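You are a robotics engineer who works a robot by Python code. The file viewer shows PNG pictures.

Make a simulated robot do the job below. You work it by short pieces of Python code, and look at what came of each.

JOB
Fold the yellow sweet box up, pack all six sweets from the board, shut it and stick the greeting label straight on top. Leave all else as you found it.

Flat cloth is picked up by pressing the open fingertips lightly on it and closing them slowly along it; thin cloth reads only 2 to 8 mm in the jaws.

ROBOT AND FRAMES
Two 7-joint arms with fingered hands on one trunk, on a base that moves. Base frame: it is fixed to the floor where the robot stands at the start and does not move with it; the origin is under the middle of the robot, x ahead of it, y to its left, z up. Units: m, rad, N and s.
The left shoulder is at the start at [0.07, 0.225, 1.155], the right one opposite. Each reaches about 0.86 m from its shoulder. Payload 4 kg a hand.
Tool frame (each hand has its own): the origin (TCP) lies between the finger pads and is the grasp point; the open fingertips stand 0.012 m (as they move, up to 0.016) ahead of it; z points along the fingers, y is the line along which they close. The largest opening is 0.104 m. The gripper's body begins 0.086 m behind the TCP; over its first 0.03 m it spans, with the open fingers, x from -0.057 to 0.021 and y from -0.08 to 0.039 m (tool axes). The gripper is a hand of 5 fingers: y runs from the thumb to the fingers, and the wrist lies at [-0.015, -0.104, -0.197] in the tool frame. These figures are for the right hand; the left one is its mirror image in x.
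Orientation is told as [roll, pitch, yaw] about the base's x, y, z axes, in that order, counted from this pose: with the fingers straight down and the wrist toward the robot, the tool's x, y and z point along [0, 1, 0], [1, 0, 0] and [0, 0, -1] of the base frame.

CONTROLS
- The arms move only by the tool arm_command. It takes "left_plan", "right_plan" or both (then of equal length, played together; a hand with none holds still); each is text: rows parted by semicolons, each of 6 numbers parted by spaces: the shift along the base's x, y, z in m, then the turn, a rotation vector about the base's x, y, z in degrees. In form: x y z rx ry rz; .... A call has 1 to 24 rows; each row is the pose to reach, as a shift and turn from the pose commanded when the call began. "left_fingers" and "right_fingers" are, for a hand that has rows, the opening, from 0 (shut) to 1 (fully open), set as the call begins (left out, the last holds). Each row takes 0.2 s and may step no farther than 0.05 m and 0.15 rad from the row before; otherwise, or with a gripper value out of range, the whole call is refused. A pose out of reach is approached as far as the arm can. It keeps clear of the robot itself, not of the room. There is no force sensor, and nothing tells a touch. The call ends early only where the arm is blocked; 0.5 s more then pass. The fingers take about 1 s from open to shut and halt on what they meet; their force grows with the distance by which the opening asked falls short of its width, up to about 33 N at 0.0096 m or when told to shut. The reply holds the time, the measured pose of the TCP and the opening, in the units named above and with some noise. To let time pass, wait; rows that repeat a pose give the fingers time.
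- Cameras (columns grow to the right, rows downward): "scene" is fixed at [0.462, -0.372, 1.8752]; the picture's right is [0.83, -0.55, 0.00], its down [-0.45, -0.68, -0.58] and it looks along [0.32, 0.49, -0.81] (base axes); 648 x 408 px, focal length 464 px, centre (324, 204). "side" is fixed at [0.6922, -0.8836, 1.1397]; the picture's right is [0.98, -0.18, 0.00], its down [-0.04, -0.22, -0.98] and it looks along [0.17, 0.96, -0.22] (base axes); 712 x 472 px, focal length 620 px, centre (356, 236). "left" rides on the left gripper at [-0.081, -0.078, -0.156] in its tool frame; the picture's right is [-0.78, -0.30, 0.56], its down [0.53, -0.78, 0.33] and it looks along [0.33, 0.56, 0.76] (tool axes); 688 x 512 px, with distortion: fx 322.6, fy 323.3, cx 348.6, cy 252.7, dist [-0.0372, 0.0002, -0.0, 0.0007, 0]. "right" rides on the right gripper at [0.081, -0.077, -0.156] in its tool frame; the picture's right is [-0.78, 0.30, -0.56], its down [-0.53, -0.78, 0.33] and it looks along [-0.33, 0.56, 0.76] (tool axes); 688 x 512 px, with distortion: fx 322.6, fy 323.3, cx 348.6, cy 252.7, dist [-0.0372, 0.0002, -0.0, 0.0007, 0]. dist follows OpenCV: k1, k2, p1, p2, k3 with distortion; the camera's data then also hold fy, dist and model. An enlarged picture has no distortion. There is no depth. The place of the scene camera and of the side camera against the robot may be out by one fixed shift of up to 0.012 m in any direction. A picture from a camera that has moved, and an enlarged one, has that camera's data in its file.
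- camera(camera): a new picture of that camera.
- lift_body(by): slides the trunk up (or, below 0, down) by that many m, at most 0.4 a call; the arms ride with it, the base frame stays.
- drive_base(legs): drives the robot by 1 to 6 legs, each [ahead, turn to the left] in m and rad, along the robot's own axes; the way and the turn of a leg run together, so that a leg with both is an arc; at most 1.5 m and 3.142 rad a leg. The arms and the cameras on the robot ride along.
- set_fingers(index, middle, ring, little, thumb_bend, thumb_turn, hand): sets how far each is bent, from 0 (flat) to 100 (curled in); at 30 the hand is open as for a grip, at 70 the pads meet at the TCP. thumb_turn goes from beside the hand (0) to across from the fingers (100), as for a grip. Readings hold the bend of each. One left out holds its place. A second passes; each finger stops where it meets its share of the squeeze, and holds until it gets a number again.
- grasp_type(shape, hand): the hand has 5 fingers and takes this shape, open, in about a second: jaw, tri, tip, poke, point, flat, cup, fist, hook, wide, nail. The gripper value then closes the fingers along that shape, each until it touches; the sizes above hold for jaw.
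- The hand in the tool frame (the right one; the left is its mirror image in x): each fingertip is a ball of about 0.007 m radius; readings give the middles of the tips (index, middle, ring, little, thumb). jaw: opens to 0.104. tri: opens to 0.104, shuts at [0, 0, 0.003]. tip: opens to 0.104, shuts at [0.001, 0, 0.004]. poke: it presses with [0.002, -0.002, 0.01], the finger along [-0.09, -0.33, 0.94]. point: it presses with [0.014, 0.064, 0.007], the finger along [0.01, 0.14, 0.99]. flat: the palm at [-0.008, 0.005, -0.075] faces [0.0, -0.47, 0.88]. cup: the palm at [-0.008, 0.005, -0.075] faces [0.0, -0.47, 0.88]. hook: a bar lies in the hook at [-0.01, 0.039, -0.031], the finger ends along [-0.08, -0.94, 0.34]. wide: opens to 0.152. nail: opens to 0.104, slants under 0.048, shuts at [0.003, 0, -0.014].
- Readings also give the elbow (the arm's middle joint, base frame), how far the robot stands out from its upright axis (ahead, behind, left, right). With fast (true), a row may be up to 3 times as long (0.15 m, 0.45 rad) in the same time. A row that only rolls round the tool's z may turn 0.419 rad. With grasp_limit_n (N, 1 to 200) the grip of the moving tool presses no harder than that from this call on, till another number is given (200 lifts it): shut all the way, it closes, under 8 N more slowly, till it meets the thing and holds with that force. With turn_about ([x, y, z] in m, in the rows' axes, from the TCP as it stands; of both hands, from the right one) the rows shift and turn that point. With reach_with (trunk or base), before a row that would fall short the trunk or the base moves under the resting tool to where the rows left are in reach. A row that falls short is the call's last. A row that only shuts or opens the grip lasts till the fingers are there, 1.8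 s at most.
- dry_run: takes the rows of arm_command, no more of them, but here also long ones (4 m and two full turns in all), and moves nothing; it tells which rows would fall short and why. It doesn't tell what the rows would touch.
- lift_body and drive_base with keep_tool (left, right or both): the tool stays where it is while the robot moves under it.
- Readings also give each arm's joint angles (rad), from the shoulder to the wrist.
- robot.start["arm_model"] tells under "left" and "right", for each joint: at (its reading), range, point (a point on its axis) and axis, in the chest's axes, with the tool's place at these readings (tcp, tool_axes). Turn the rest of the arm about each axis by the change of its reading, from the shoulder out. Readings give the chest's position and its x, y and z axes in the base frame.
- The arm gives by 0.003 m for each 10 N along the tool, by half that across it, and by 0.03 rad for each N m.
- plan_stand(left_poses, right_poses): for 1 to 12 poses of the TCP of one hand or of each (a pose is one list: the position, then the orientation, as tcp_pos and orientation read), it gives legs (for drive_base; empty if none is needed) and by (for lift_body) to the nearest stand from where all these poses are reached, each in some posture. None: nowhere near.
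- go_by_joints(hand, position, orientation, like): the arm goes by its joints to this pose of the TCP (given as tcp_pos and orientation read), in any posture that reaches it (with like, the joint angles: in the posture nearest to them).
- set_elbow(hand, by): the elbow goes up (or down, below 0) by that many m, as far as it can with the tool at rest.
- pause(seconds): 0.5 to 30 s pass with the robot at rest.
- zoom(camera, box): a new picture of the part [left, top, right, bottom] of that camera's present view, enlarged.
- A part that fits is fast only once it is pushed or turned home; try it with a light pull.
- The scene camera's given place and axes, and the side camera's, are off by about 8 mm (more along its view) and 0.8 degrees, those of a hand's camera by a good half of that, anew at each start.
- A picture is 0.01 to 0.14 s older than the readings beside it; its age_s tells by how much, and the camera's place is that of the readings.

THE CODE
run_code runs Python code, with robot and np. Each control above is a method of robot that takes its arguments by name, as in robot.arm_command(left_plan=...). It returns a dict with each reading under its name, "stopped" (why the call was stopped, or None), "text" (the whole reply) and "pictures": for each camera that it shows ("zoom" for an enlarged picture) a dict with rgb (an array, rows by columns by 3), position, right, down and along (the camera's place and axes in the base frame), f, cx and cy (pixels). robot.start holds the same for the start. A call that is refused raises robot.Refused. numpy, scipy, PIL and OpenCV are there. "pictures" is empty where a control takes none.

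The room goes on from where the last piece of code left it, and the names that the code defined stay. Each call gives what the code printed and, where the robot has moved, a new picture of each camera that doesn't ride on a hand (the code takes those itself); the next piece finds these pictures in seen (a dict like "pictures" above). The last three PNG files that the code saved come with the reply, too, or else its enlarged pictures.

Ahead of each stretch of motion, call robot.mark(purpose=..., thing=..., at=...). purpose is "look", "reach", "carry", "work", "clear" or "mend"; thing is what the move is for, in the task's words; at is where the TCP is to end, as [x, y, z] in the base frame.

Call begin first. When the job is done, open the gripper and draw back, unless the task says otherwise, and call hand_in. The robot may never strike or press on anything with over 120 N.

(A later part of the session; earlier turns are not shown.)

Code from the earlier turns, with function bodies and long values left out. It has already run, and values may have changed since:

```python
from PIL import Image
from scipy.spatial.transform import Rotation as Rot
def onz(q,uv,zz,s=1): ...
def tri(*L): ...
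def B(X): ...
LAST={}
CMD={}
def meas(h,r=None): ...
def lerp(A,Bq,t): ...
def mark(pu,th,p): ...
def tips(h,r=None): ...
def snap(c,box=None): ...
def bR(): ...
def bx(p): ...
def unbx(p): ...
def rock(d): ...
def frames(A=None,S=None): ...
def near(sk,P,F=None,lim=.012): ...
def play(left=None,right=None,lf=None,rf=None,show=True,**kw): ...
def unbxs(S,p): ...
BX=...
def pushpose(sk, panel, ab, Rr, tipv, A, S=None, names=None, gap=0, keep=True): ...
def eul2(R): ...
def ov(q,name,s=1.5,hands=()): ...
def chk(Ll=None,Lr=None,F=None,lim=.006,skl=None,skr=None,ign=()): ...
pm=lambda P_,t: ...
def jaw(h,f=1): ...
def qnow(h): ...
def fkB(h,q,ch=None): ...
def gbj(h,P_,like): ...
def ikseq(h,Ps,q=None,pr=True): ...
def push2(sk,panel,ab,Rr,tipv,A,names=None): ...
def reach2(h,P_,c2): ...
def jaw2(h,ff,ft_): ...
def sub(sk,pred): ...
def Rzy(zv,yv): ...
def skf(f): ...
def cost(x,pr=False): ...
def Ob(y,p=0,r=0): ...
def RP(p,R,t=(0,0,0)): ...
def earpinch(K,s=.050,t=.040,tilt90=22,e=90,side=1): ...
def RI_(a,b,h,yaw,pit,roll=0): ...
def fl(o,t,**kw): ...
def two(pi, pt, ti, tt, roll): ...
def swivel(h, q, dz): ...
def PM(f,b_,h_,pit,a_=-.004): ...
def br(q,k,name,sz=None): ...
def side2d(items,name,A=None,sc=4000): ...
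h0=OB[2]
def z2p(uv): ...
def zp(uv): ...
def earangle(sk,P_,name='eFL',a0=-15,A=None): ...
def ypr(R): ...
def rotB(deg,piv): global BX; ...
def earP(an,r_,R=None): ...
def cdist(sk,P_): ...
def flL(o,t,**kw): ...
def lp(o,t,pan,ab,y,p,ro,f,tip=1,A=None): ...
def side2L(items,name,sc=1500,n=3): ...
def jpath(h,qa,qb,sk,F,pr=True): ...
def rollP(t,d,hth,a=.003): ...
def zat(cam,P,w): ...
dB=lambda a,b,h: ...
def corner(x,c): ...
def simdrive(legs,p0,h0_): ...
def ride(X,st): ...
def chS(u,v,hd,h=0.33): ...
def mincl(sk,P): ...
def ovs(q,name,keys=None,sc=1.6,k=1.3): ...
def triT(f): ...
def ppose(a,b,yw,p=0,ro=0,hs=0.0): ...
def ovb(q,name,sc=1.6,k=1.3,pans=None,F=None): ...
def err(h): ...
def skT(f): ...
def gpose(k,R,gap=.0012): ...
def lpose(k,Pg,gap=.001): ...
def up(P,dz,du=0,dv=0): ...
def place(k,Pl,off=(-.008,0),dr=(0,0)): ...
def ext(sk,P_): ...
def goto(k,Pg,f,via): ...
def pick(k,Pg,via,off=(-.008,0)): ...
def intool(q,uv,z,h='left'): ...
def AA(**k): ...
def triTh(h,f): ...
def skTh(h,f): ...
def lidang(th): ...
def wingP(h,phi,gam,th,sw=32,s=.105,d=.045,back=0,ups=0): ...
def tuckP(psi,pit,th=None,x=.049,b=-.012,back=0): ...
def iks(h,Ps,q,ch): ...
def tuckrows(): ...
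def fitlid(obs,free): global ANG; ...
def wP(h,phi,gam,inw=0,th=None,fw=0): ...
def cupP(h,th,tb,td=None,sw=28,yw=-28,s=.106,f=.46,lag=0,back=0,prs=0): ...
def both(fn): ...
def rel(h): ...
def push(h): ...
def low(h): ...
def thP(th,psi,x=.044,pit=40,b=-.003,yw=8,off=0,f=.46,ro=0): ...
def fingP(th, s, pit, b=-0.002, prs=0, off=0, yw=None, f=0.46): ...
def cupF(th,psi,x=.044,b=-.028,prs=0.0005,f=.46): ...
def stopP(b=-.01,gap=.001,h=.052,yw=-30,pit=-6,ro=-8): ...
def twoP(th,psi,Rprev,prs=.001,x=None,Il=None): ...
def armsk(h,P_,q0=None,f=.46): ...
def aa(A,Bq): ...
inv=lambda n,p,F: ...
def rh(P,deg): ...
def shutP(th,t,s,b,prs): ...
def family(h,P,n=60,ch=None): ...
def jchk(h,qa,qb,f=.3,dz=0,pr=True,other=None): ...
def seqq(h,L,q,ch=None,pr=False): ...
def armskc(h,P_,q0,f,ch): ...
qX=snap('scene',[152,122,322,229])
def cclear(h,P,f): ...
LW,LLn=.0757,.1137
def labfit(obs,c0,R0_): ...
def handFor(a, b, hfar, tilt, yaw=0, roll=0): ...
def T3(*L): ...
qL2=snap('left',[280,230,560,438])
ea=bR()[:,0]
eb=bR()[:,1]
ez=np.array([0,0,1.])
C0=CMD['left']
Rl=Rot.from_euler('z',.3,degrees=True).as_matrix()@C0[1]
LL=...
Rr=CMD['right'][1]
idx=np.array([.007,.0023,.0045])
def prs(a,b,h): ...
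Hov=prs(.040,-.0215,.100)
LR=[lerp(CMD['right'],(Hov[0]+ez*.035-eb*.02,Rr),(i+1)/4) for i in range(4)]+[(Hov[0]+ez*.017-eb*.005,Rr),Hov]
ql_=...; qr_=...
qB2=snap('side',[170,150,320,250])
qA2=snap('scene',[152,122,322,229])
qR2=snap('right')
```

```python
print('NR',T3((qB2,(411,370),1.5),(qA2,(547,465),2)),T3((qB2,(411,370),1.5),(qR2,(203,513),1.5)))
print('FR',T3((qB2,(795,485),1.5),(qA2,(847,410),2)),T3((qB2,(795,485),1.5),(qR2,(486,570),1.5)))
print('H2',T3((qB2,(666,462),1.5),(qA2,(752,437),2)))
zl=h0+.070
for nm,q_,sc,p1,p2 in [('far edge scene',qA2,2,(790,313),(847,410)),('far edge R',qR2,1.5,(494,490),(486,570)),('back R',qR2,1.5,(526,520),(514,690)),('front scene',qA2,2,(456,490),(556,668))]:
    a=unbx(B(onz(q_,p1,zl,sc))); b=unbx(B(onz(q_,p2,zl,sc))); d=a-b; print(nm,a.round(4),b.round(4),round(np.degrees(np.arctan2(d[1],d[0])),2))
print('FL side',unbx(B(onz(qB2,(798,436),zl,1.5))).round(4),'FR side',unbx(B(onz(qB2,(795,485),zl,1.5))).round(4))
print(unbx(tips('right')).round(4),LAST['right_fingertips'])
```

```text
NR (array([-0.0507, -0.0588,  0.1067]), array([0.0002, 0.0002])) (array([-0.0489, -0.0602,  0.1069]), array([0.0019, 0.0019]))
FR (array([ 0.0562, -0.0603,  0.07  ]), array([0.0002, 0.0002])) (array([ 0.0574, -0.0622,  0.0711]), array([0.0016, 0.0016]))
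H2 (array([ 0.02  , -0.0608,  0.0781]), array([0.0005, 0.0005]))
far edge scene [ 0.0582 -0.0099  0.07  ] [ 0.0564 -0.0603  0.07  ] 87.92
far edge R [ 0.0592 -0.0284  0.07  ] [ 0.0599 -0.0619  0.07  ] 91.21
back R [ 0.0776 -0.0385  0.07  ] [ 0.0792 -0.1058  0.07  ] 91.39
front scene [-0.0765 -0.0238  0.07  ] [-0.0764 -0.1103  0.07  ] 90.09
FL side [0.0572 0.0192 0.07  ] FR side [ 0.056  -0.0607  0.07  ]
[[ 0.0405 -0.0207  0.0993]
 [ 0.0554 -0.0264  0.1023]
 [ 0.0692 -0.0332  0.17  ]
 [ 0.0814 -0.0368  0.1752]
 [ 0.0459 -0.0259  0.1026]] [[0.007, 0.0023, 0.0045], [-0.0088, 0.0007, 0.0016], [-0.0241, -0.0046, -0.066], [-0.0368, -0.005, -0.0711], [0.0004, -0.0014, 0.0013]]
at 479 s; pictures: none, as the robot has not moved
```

```python
C0=CMD['left']; Rl=Rot.from_euler('z',.7,degrees=True).as_matrix()@C0[1]
LL=[(C0[0]+ea*a+ez*z,Rl) for a,z in [(.0006,-.002),(.0012,-.004),(.0016,-.005),(.0016,-.005),(.0016,-.005)]]
LR=[prs(.038,-.0215,h) for h in (.089,.082,.077,.073,.0705)]
mark('work','greeting label',LR[-1][0])
r=play(left=LL,right=LR)
print(unbx(tips('right')).round(4),LAST['right_fingertips'])
qB2=snap('side',[195,170,305,243]); Image.fromarray(np.clip(qB2['rgb'].astype(float)*1.5,0,255).astype('uint8')).resize((1068,708),Image.LANCZOS).save('b.png')
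qA2=snap('scene',[152,122,322,229]); Image.fromarray(np.clip(qA2['rgb'].astype(float)*1.3,0,255).astype('uint8')).resize((1296,816),Image.LANCZOS).save('a.png')
qR2=snap('right'); Image.fromarray(np.clip(qR2['rgb'].astype(float)*1.3,0,255).astype('uint8')).resize((1032,768),Image.LANCZOS).save('c.png')
```

```text
t 480.0 stopped: None chest [-0.438 -0.126  0.443]
  left [ 0.0628 -0.0052  0.0986] ypr [-19.9  68.9  -1.8] w 0.0 q [-0.14  0.5  -0.54  1.76  0.74  0.51 -0.39] el [-0.39  0.25  0.15]
  right [ 0.1373 -0.0397  0.0817] ypr [52.1 -1.7 -0.1] w 0.0 q [ 1.44  0.16 -1.89  1.3   1.27 -0.62  0.43] el [-0.04 -0.38  0.39]
  err left [-0.0021 -0.0007 -0.0003] [-0.2  0.1 -0. ]
  err right [-0.0005  0.0017  0.0066] [ 0.2 -0.3  0.1]
[[ 0.036  -0.0216  0.0783]
 [ 0.0517 -0.0257  0.0801]
 [ 0.0655 -0.033   0.1478]
 [ 0.0777 -0.0366  0.1529]
 [ 0.0423 -0.0253  0.0804]] [[0.0075, 0.0005, 0.0034], [-0.0088, 0.0007, 0.0016], [-0.0241, -0.0046, -0.066], [-0.0368, -0.005, -0.0711], [0.0004, -0.0014, 0.0013]]
at 480 s; pictures: scene, side, b.png, a.png, c.png
```

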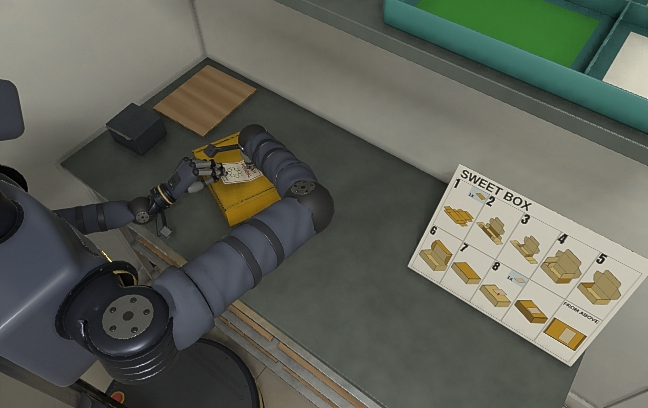

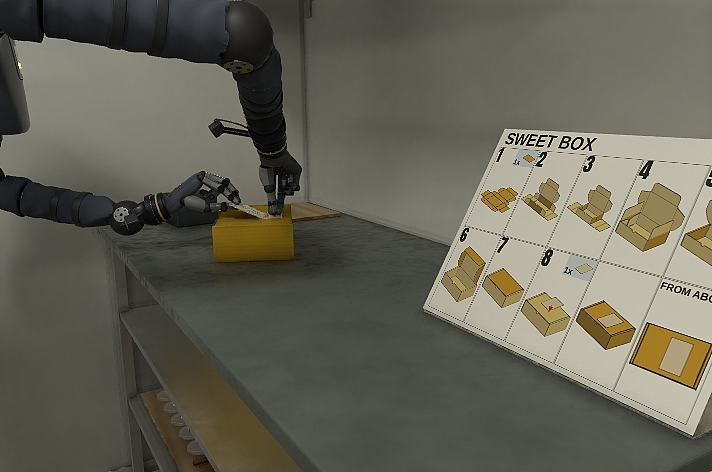

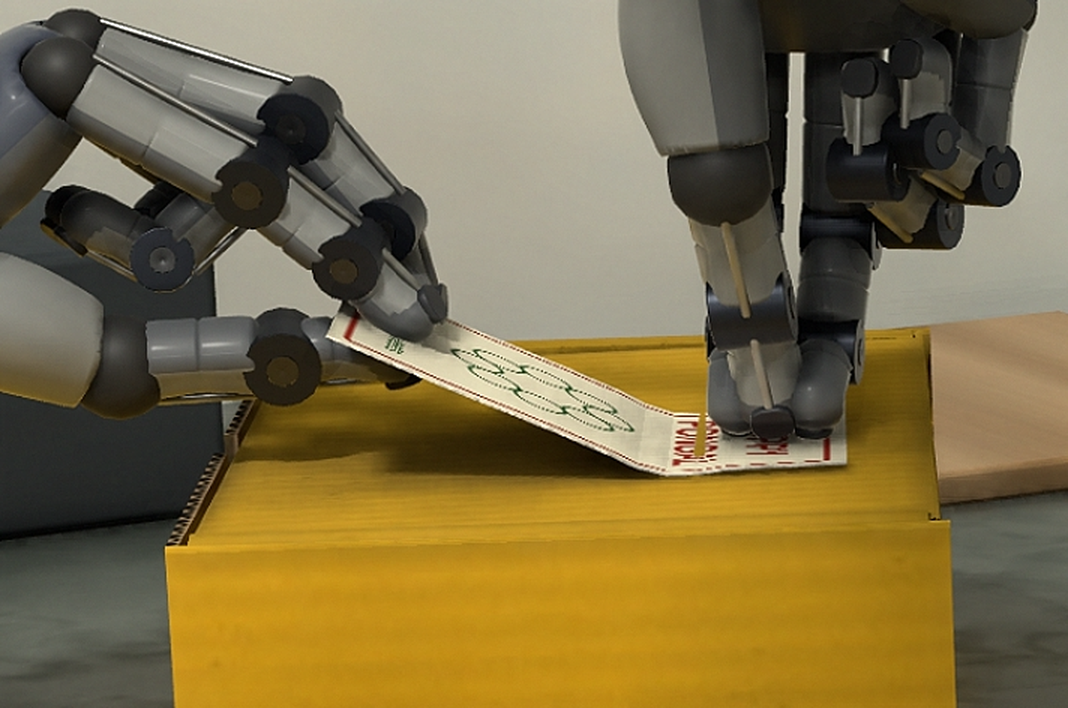

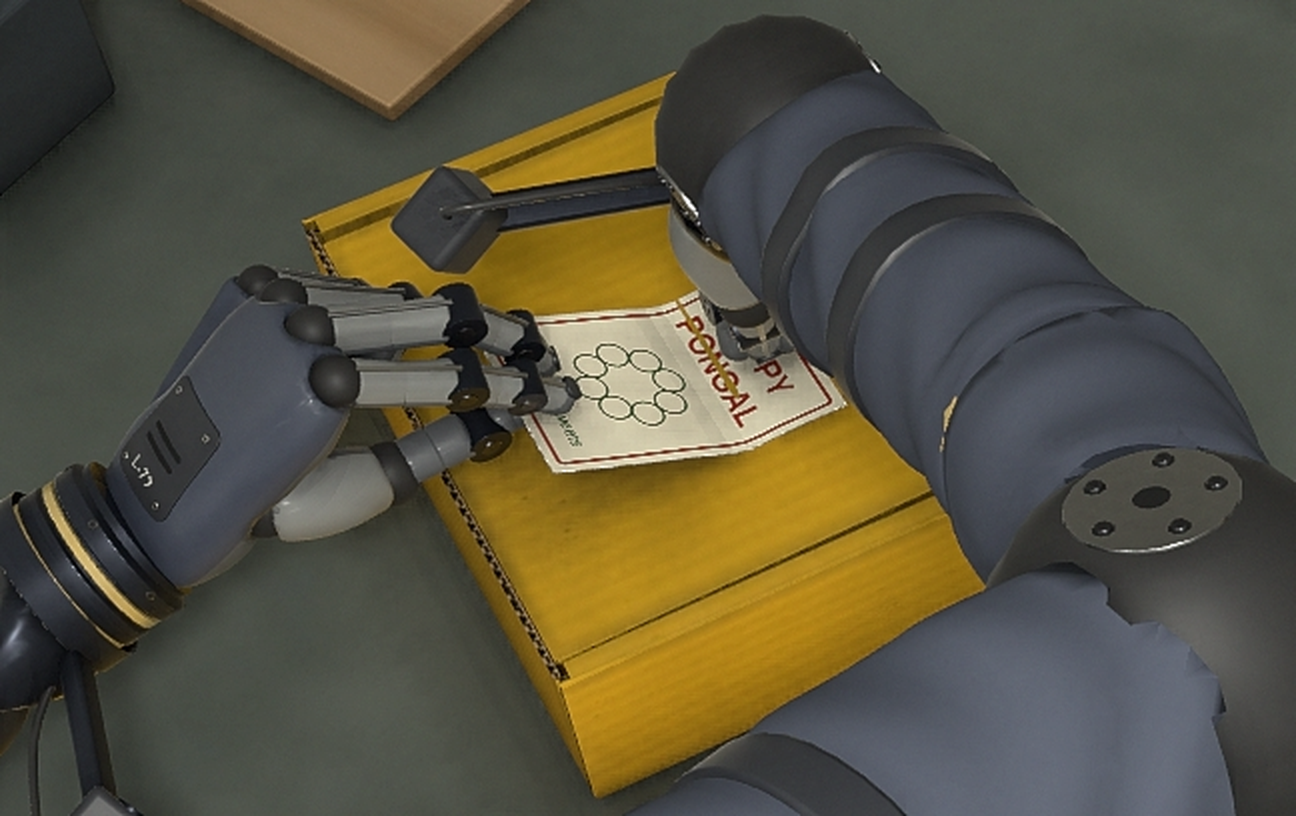

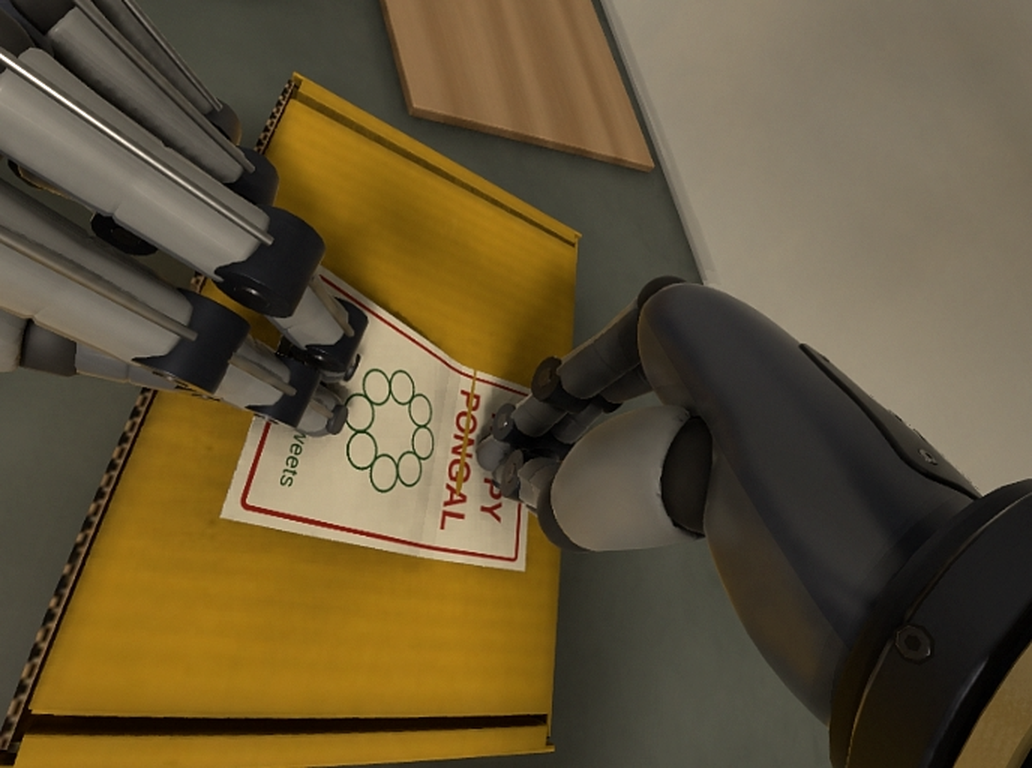

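```python
C0=CMD['left']
LL=[(C0[0]+ea*a+ez*z,C0[1]) for a,z in [(0,.001),(-.002,.003),(-.012,.004),(-.030,.005),(-.055,.010),(-.085,.020)]]
seqq('left',LL,qnow('left'),None,True)
for P in LL[:4]: print(near(skTh('left',.18),P,frames(),.02),cclear('left',P,.18))
print(aa(armsk('left',LL[-1],qnow('left'),.2),armsk('right',prs(-.040,-.0215,.078),qnow('right'),0)))
mark('clear','greeting label',LL[-1][0])
r=play(left=LL,lf=.18)
qB2=snap('side',[195,170,305,243]); Image.fromarray(np.clip(qB2['rgb'].astype(float)*1.5,0,255).astype('uint8')).resize((1068,708),Image.LANCZOS).save('b.png')
qA2=snap('scene',[152,122,322,229]); Image.fromarray(np.clip(qA2['rgb'].astype(float)*1.3,0,255).astype('uint8')).resize((1296,816),Image.LANCZOS).save('a.png')
qR2=snap('right'); Image.fromarray(np.clip(qR2['rgb'].astype(float)*1.3,0,255).astype('uint8')).resize((1032,768),Image.LANCZOS).save('c.png')
```

```text
[ 0.065 -0.005  0.1  ] [-20.  69.  -1.] [-0.14  0.5  -0.54  1.76  0.75  0.5  -0.4 ] 0.0 [-0.39  0.25  0.15]
    [ 0.063 -0.004  0.102] [-20.  69.  -1.] [-0.15  0.5  -0.53  1.78  0.75  0.5  -0.4 ] 0.0 [-0.4   0.25  0.15]
    [0.054 0.    0.103] [-20.  69.  -1.] [-0.18  0.51 -0.52  1.8   0.75  0.51 -0.4 ] 0.0 [-0.4   0.25  0.15]
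    [0.037 0.007 0.104] [-20.  69.  -1.] [-0.23  0.54 -0.51  1.84  0.75  0.53 -0.41] 0.0 [-0.42  0.26  0.16]
    [0.014 0.016 0.109] [-20.  69.  -1.] [-0.3   0.58 -0.49  1.9   0.75  0.55 -0.41] 0.0 [-0.44  0.27  0.17]
    [-0.014  0.028  0.119] [-20.  69.  -1.] [-0.41  0.63 -0.45  1.98  0.76  0.58 -0.42] 0.0 [-0.46  0.29  0.19]
{'F': (0.0112, 'th2'), 'lid': (0.0037, 'th2'), 'tuck': (0.011, 'th2')} (np.float64(0.027), 'wrist')
{'F': (0.0128, 'th2'), 'lid': (0.0057, 'th2'), 'tuck': (0.0123, 'th2')} (np.float64(0.029), 'wrist')
{'F': (0.0116, 'th2'), 'lid': (0.0067, 'th2'), 'tuck': (0.0111, 'th2')} (np.float64(0.03), 'wrist')
{'F': (0.0085, 'th2'), 'lid': (0.0077, 'th2'), 'tuck': (0.008, 'th2')} (np.float64(0.0324), 'wrist')
(0.046, 'idx3', 'thenar')
t 482.4 stopped: None chest [-0.438 -0.125  0.443]
  left [-0.0128  0.0284  0.121 ] ypr [-19.9  68.9  -1.8] w 0.0179 q [-0.41  0.64 -0.44  1.98  0.75  0.58 -0.4 ] el [-0.46  0.29  0.19]
  right [ 0.1382 -0.0381  0.0811] ypr [52.1 -1.6  0.1] w 0.0 q [ 1.44  0.16 -1.89  1.3   1.27 -0.62  0.43] el [-0.04 -0.38  0.39]
  err left [0.0008 0.0004 0.0021] [-0.2  0.1 -0. ]
at 482 s; pictures: scene, side, b.png, a.png, c.png
```

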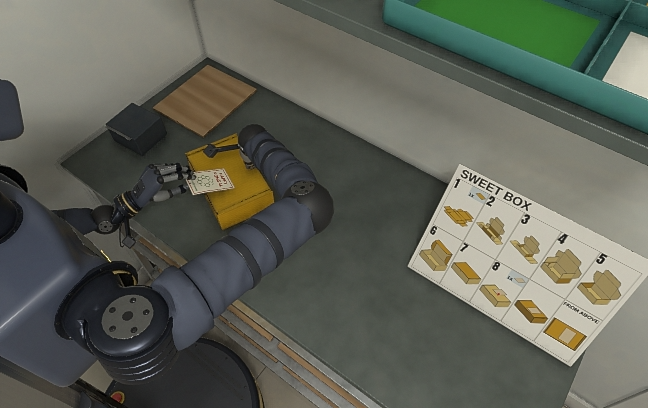

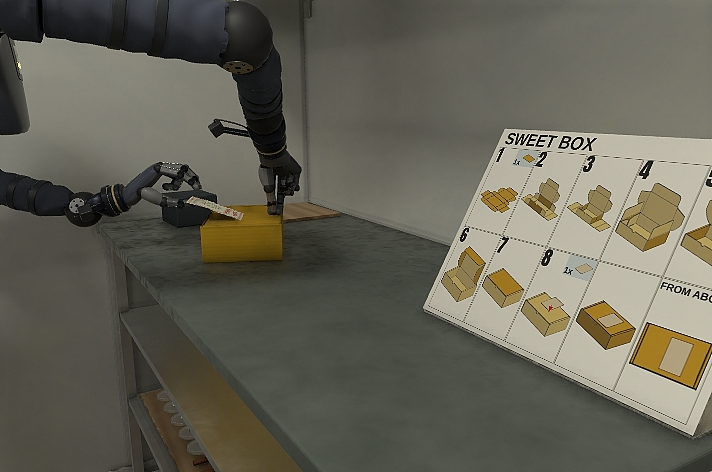

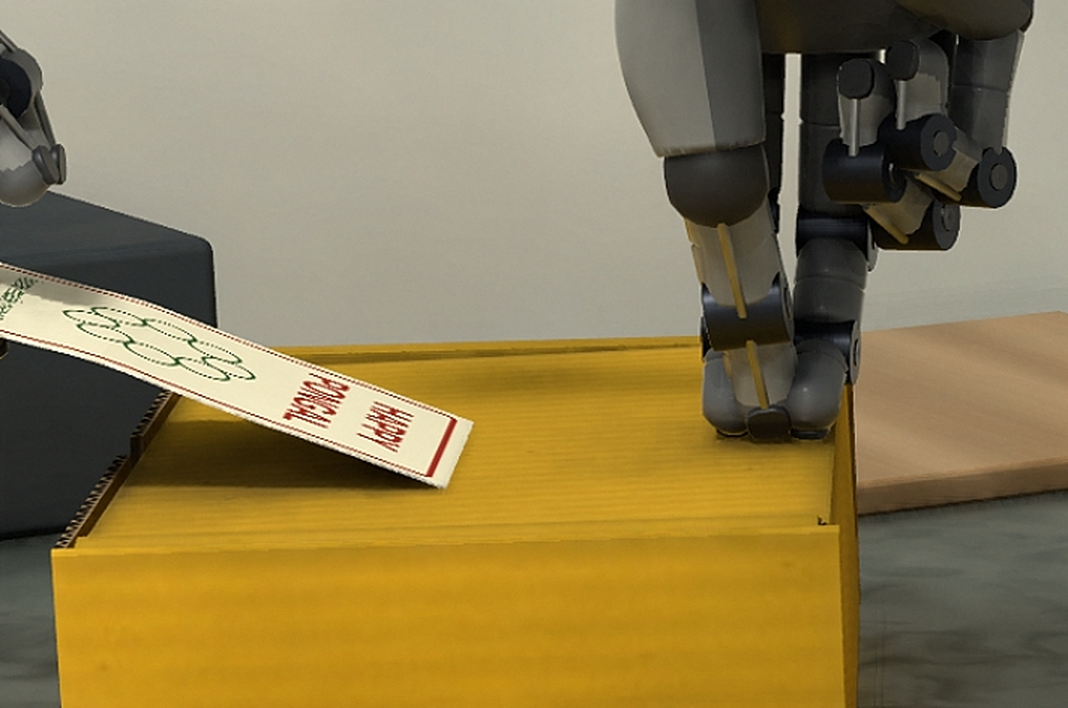

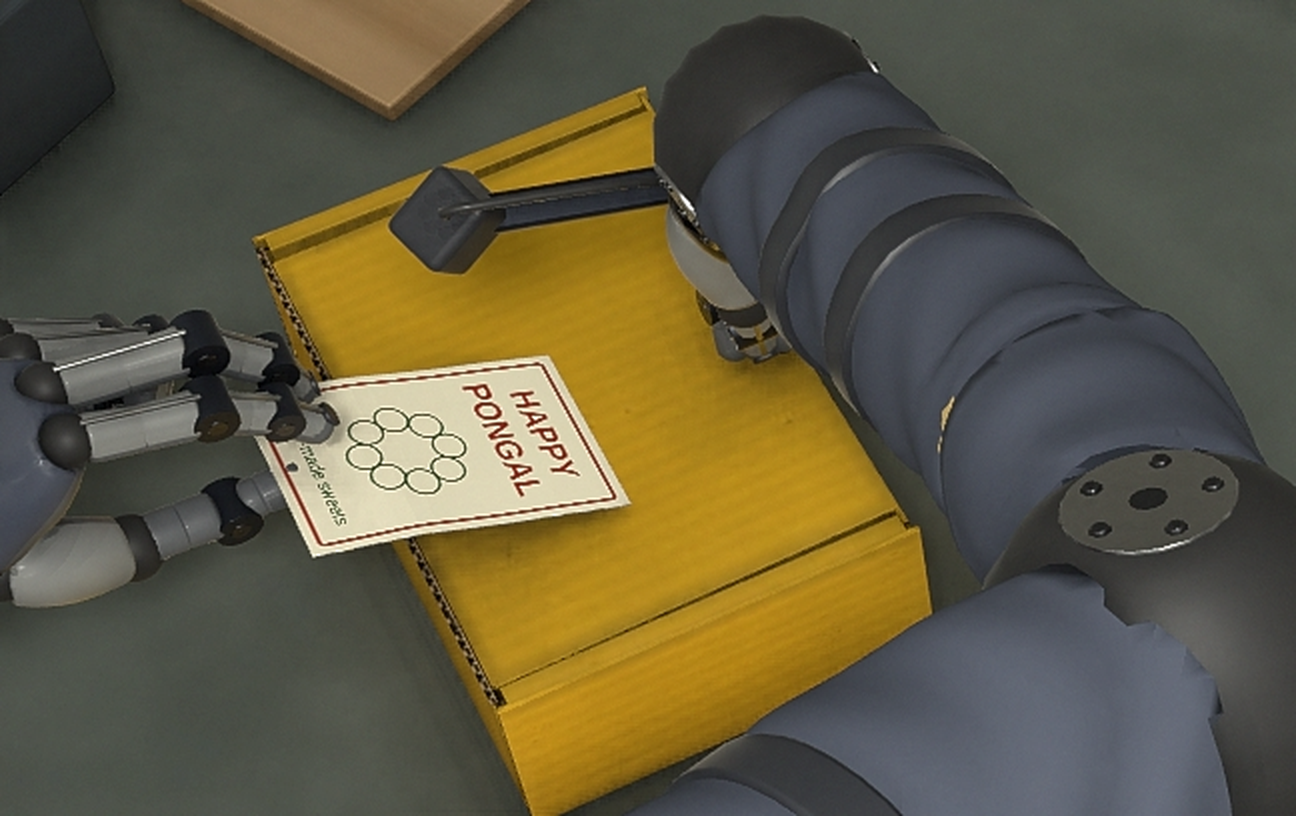

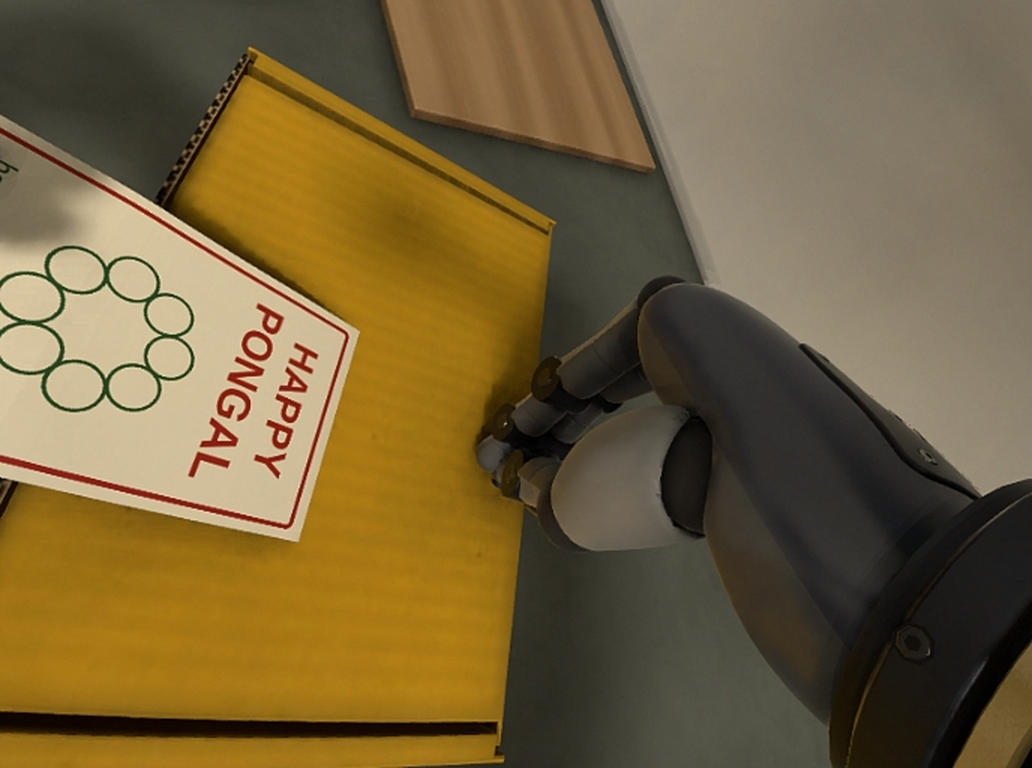

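```python
def sv(q,n,k=1.5,s=1.5):
    im=Image.fromarray(np.clip(q['rgb'].astype(float)*k,0,255).astype('uint8')); im.resize((int(im.width*s),int(im.height*s)),Image.LANCZOS).save(n)
q1=snap('side',[160,170,220,210]); sv(q1,'a.png',1.8)
q2=snap('left',[300,260,430,357]); sv(q2,'b.png',2.2)
q3=snap('scene',[165,165,215,197]); sv(q3,'c.png',1.5)
print(LAST['text'])
```

```text
clock: 482.4
left_tcp_pos: [0.5828, 0.4275, 0.9446]
left_orientation: [-0.032, -1.203, -0.008]
left_gripper_width: 0.0179
left_shape: tri
left_bend: [63.0, 63.0, 95.0, 96.0, 63.0, 100.0]
left_fingertips: [[-0.0082, 0.0163, 0.0043], [0.0075, 0.0173, 0.0043], [0.0245, -0.0071, -0.0553], [0.0363, -0.0089, -0.062], [0.0003, -0.0193, 0.0041]]
left_joint angles: [-0.41, 0.637, -0.442, 1.981, 0.752, 0.579, -0.403]
left_elbow: [0.0751, 0.5219, 1.011]
right_tcp_pos: [0.7473, 0.4151, 0.9047]
right_orientation: [0.002, 0.028, 1.249]
right_gripper_width: 0.0
right_shape: tri
right_bend: [71.0, 72.0, 100.0, 100.0, 75.0, 100.0]
right_fingertips: [[0.0075, 0.0005, 0.0034], [-0.0088, 0.0007, 0.0016], [-0.0241, -0.0046, -0.066], [-0.0368, -0.005, -0.0711], [0.0004, -0.0014, 0.0013]]
right_joint angles: [1.435, 0.159, -1.892, 1.295, 1.271, -0.621, 0.429]
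right_elbow: [0.6946, 0.0299, 1.2165]
left joints allow a turn about the tool's z of: [1.745, -1.047]
trunk travel left (down, up): [-0.76, 0.18]
robot x, y, heading: [0.2324, 0.1385, 0.342]
stands out: [0.64, 0.27, 0.493, 0.333]
chest position: [0.2327, 0.1409, 1.2667]
chest axes: [[0.9417, 0.3364, 0.001], [-0.3364, 0.9417, -0.0001], [-0.001, -0.0002, 1.0]]
at 482 s; pictures: a.png, b.png, c.png
```

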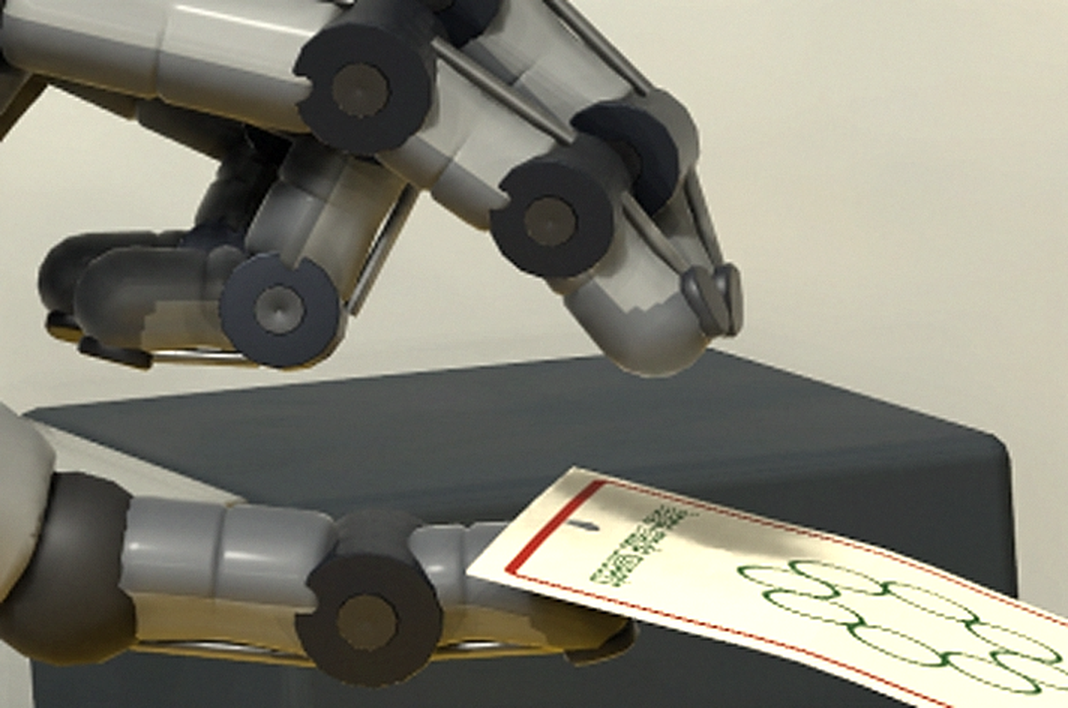

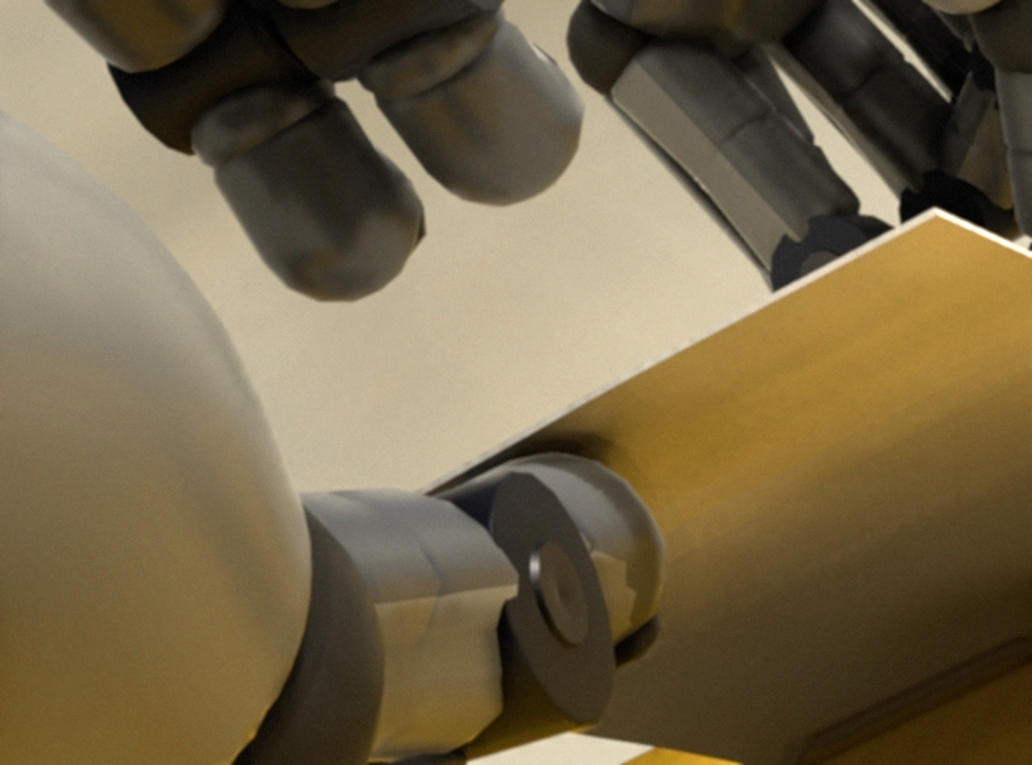

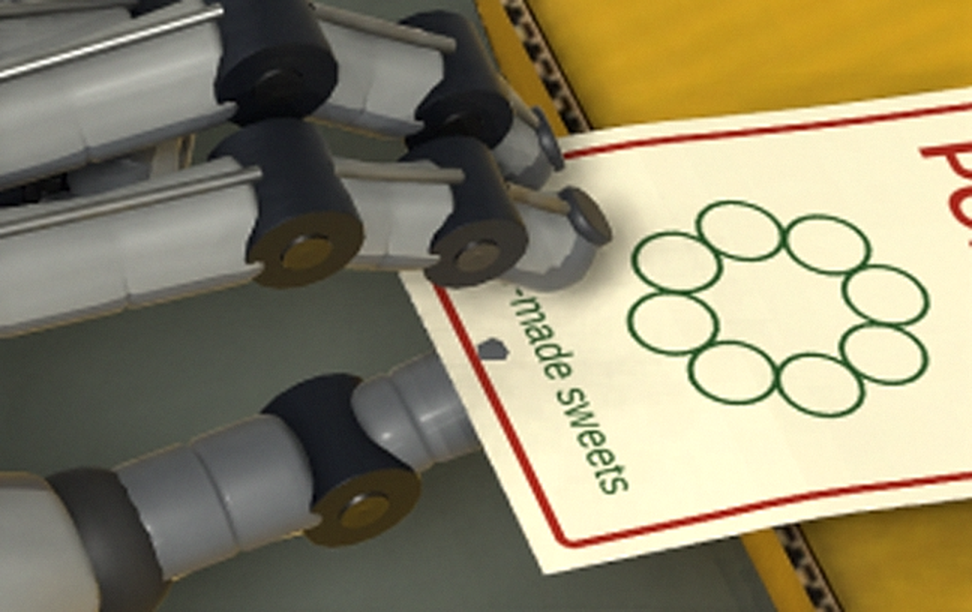

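```python
def boxfit(q,uvs,sc=2):
    Cs=np.array([B(onz(q,uv,h0+.0705,sc)) for uv in uvs])
    e1=(Cs[1]+Cs[2]-Cs[0]-Cs[3])/2; e2=(Cs[0]+Cs[1]-Cs[2]-Cs[3])/2
    a1,a2=np.degrees(np.arctan2(e1[1],e1[0])),np.degrees(np.arctan2(-e2[0],e2[1])); print(Cs.mean(0).round(4),round(np.linalg.norm(e1),4),round(np.linalg.norm(e2),4),round(a1,2),round(a2,2))
    return Cs.mean(0)*[1,1,0],(a1+2*a2)/3
boxfit(qX,[(303,221),(690,66),(974,497),(562,684)])
BX['c'],BX['th']=boxfit(qA2,[(252,239),(646,87),(920,526),(497,710)]); ea=bR()[:,0]; eb=bR()[:,1]
qS=snap('side',[170,170,280,243]); sv(qS,'a.png')
print(unbx(tips('left')).round(4)); print(unbx(tips('right')).round(4))
print('FR',T3((qB2,(442,487),1.5),(qA2,(631,505),2)),'FL',T3((qB2,(473,422),1.5),(qA2,(548,355),2)))
print('NR',T3((q1,(466,572),1.5),(qA2,(311,557),2)))
print('H1',T3((q1,(790,655),1.5),(qA2,(425,533),2)))
print('spot',T3((q1,(583,525),1.5),(qA2,(293,467),2)))
```

```text
[ 0.1072 -0.0004  0.0705] 0.155 0.2366 -22.51 -22.55
[0.0879 0.0074 0.0705] 0.1557 0.2366 -23.56 -23.33
[[-0.0907 -0.0285  0.1347]
 [-0.0908 -0.0127  0.1355]
 [-0.1557  0.0022  0.1339]
 [-0.163   0.0138  0.1345]
 [-0.1039 -0.0208  0.1015]]
[[ 0.057  -0.0195  0.0777]
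 [ 0.0728 -0.0233  0.0794]
 [ 0.0869 -0.0305  0.1471]
 [ 0.0992 -0.0339  0.1522]
 [ 0.0634 -0.023   0.0798]]
FR (array([-0.0055, -0.0606,  0.0694]), array([0.0004, 0.0004])) FL (array([-0.0047,  0.0159,  0.0691]), array([0.0003, 0.0003]))
NR (array([-0.1114, -0.0588,  0.1088]), array([0.0002, 0.0002]))
H1 (array([-0.0751, -0.0603,  0.0987]), array([0.0007, 0.0007]))
spot (array([-0.104 , -0.0198,  0.1078]), array([0.0002, 0.0002]))
at 482 s; pictures: a.png
```

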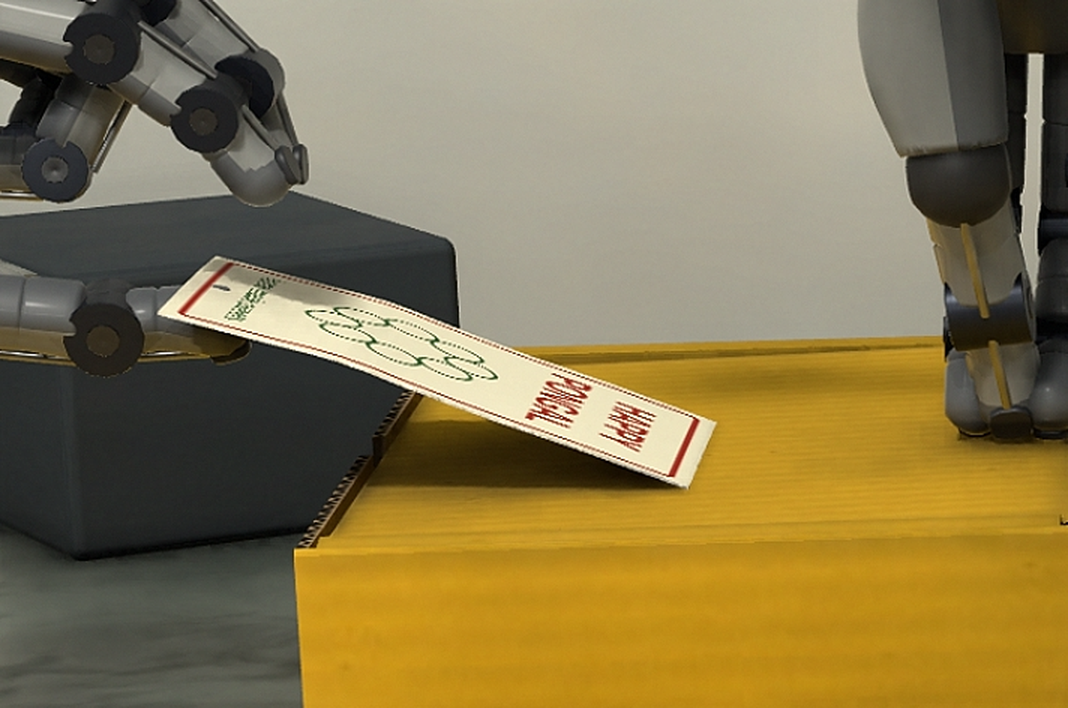

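```python
C0=CMD['left']; Rl=Rot.from_euler('z',0.0,degrees=True).as_matrix()@C0[1]
LL=[(C0[0]+ez*z,Rl) for z in (.004,.011,.019)]
Rr=CMD['right'][1]
LR=[(CMD['right'][0]+ez*.012,Rr),prs(.052,-.0215,.105),prs(.040,-.0215,.118)]
mark('mend','greeting label',LL[-1][0]+ea*.06)
r=play(left=LL,right=LR)
qS=snap('side',[170,160,300,246]); sv(qS,'a.png')
qA2=snap('scene',[152,122,322,229]); sv(qA2,'b.png',1.3,2)
```

```text
t 484.2 stopped: None chest [-0.437 -0.127  0.44 ]
  left [-0.0138  0.027   0.1375] ypr [-19.9  68.9  -1.9] w 0.0185 q [-0.43  0.65 -0.42  2.06  0.81  0.53 -0.46] el [-0.46  0.29  0.19]
  right [ 0.1203 -0.0324  0.1241] ypr [52.  -2.1 -0.1] w 0.0 q [ 1.53  0.18 -1.88  1.43  1.26 -0.7   0.53] el [-0.04 -0.39  0.42]
  err left [-0.0002 -0.0009 -0.0004] [-0.2  0.1 -0.1]
  err right [0.0001 0.0018 0.0015] [-0.2 -0.   0. ]
at 484 s; pictures: scene, side, a.png, b.png
```

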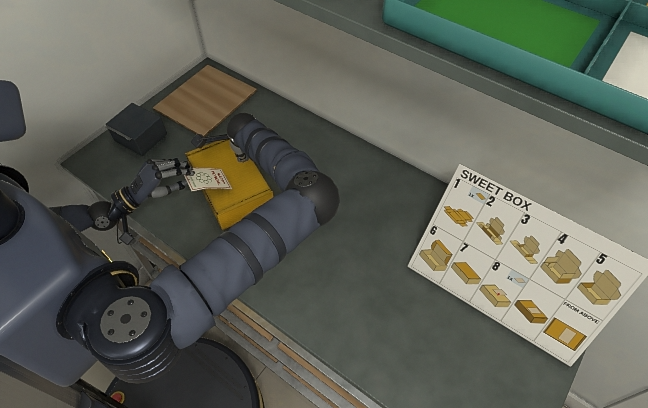

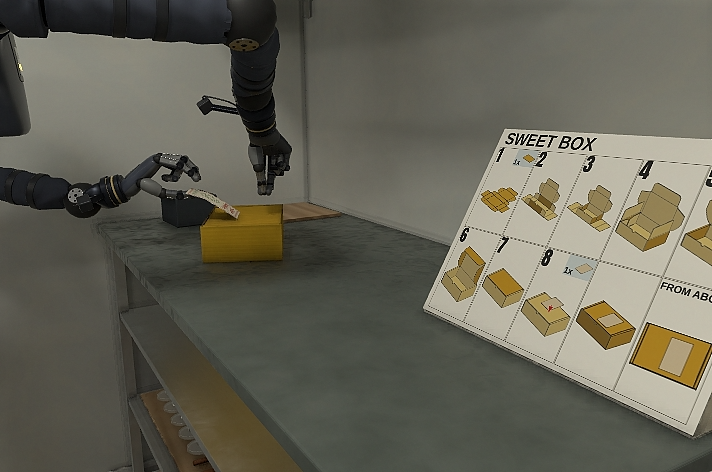

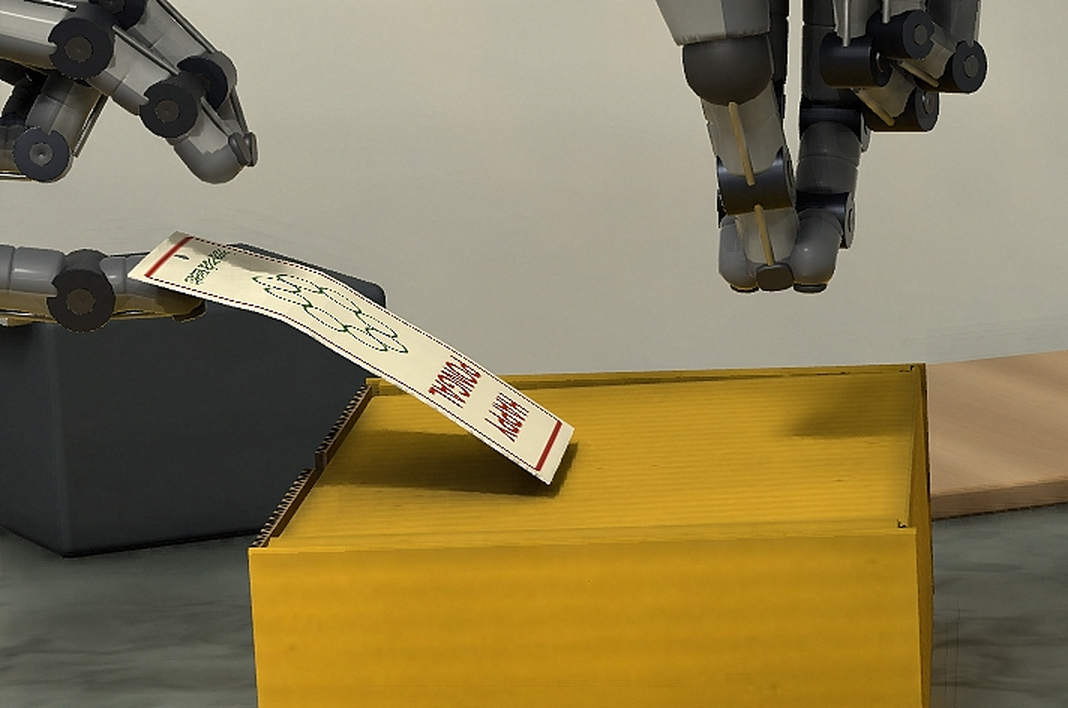

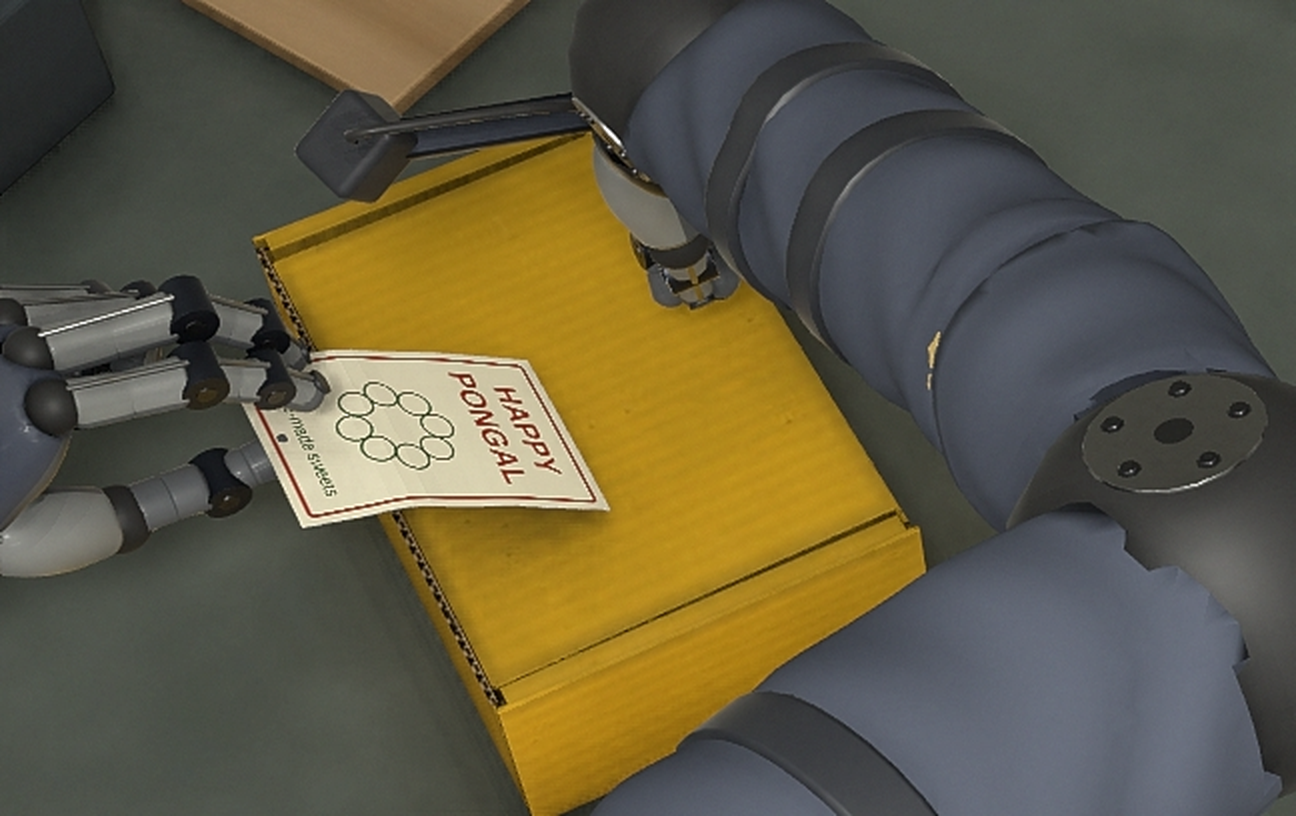

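```python
pts={}
for n,a,b in [('NR',(127,276),(303,526)),('H1',(282,319),(402,507)),('FR',(548,484),(609,510)),('FL',(574,430),(526,361))]:
    pts[n],e=T3((qS,a,1.5),(qA2,b,2)); print(n,pts[n],e)
print(unbx(tips('left')).round(4))
d=pts['H1']-pts['NR']; phi0=np.degrees(np.arctan2(-d[2],d[0])); fe=pts['FL']-pts['FR']; print('phi',phi0,'yaw far',np.degrees(np.arctan2(-fe[0],fe[1])),'yaw side',np.degrees(np.arctan2(pts['FR'][1]-pts['NR'][1],pts['FR'][0]-pts['NR'][0])),'roll',np.degrees(fe[2]/fe[1]))
Rn0=bR()@Rot.from_euler('ZYX',[-.7,phi0,0],degrees=True).as_matrix(); H10=bx(pts['H1'])+Rn0@np.array([0,LW/2,0])
M0=meas('left'); 
def hH(a,h,phi,b=-.021,yaw=0):
    Rn=bR()@Rot.from_euler('ZYX',[yaw,phi,0],degrees=True).as_matrix(); D=Rn@Rn0.T
    return bx([a,b,h])+D@(M0[0]-H10),D@M0[1]
print('H1 now',unbx(H10).round(4))
q=qnow('left'); fL=.21
for a,h,phi in [(-.04,.123,15.5),(-.004,.120,15.5),(-.004,.112,15.5),(-.012,.097,20),(-.0165,.085,26),(-.018,.077,32),(-.019,.0705,37),(-.019,.0705,44)]:
    P=hH(a,h,phi); A=armsk('left',P,q,fL); q=A[3]
    print(a,h,phi,P[0].round(4),ypr(P[1]),q.round(2),A[4].round(2),round(A[5],4),near(skTh('left',fL),P,frames(),.012),aa(A,armsk('right',prs(.006,-.0215,.078),qnow('right'),0)))
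```

```text
NR [-0.1108 -0.0603  0.1268] [0.0003 0.0003]
H1 [-0.0769 -0.0581  0.1144] [0.0017 0.0017]
FR [-0.0131 -0.0612  0.0725] [0.0001 0.0001]
FL [-0.0128  0.0147  0.0722] [0. 0.]
[[-0.0911 -0.0301  0.1512]
 [-0.0912 -0.0144  0.152 ]
 [-0.156   0.0007  0.1504]
 [-0.1633  0.0123  0.151 ]
 [-0.1044 -0.0227  0.1187]]
phi 20.091595442210274 yaw far -0.22646435234118428 yaw side -0.5277865202051901 roll -0.22646553167225816
H1 now [-0.0764 -0.0203  0.1144]
-0.04 0.123 15.5 [0.0176 0.0123 0.144 ] [-18.  74.  -3.] [-0.3   0.58 -0.48  1.96  0.77  0.57 -0.44] [-0.43  0.27  0.17] 0.0 {} (0.033, 'idx3', 'thenar')
-0.004 0.12 15.5 [ 0.0507 -0.002   0.141 ] [-18.  74.  -3.] [-0.19  0.52 -0.5   1.89  0.77  0.52 -0.44] [-0.41  0.25  0.15] 0.0 {} (0.0, 'idx3', 'thenar')
-0.004 0.112 15.5 [ 0.0507 -0.002   0.133 ] [-18.  74.  -3.] [-0.18  0.52 -0.52  1.86  0.76  0.55 -0.43] [-0.4   0.25  0.15] 0.0 {} (0.001, 'idx3', 'thenar')
-0.012 0.097 20 [0.0449 0.0005 0.12  ] [-19.  69.  -2.] [-0.23  0.52 -0.48  1.89  0.79  0.46 -0.46] [-0.42  0.25  0.15] 0.0 {} (0.008, 'idx3', 'thenar')
-0.0165 0.085 26 [0.0431 0.0013 0.1105] [-20.  63.  -1.] [-0.27  0.47 -0.4   1.95  0.83  0.29 -0.53] [-0.43  0.24  0.15] 0.0 {} (0.01, 'idx3', 'thenar')
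-0.018 0.077 32 [0.0443 0.0007 0.1047] [-21.  57.  -0.] [-0.31  0.37 -0.29  2.    0.82  0.07 -0.57] [-0.45  0.21  0.14] 0.0 {'lid': (0.0083, 'th2')} (0.01, 'idx3', 'thenar')
-0.019 0.0705 37 [0.0457 0.0002 0.0998] [-21.  52.   0.] [-0.32  0.27 -0.21  2.04  0.76 -0.12 -0.58] [-0.45  0.18  0.13] 0.0 {'lid': (0.0041, 'th2')} (0.009, 'idx2', 'thenar')
-0.019 0.0705 44 [ 0.049  -0.0013  0.1016] [-21.  45.   0.] [-0.31  0.13 -0.12  2.1   0.61 -0.4  -0.52] [-0.45  0.14  0.12] 0.0001 {'lid': (0.0072, 'th2')} (0.003, 'idx2', 'thenar')
at 484 s; pictures: none, as the robot has not moved
```

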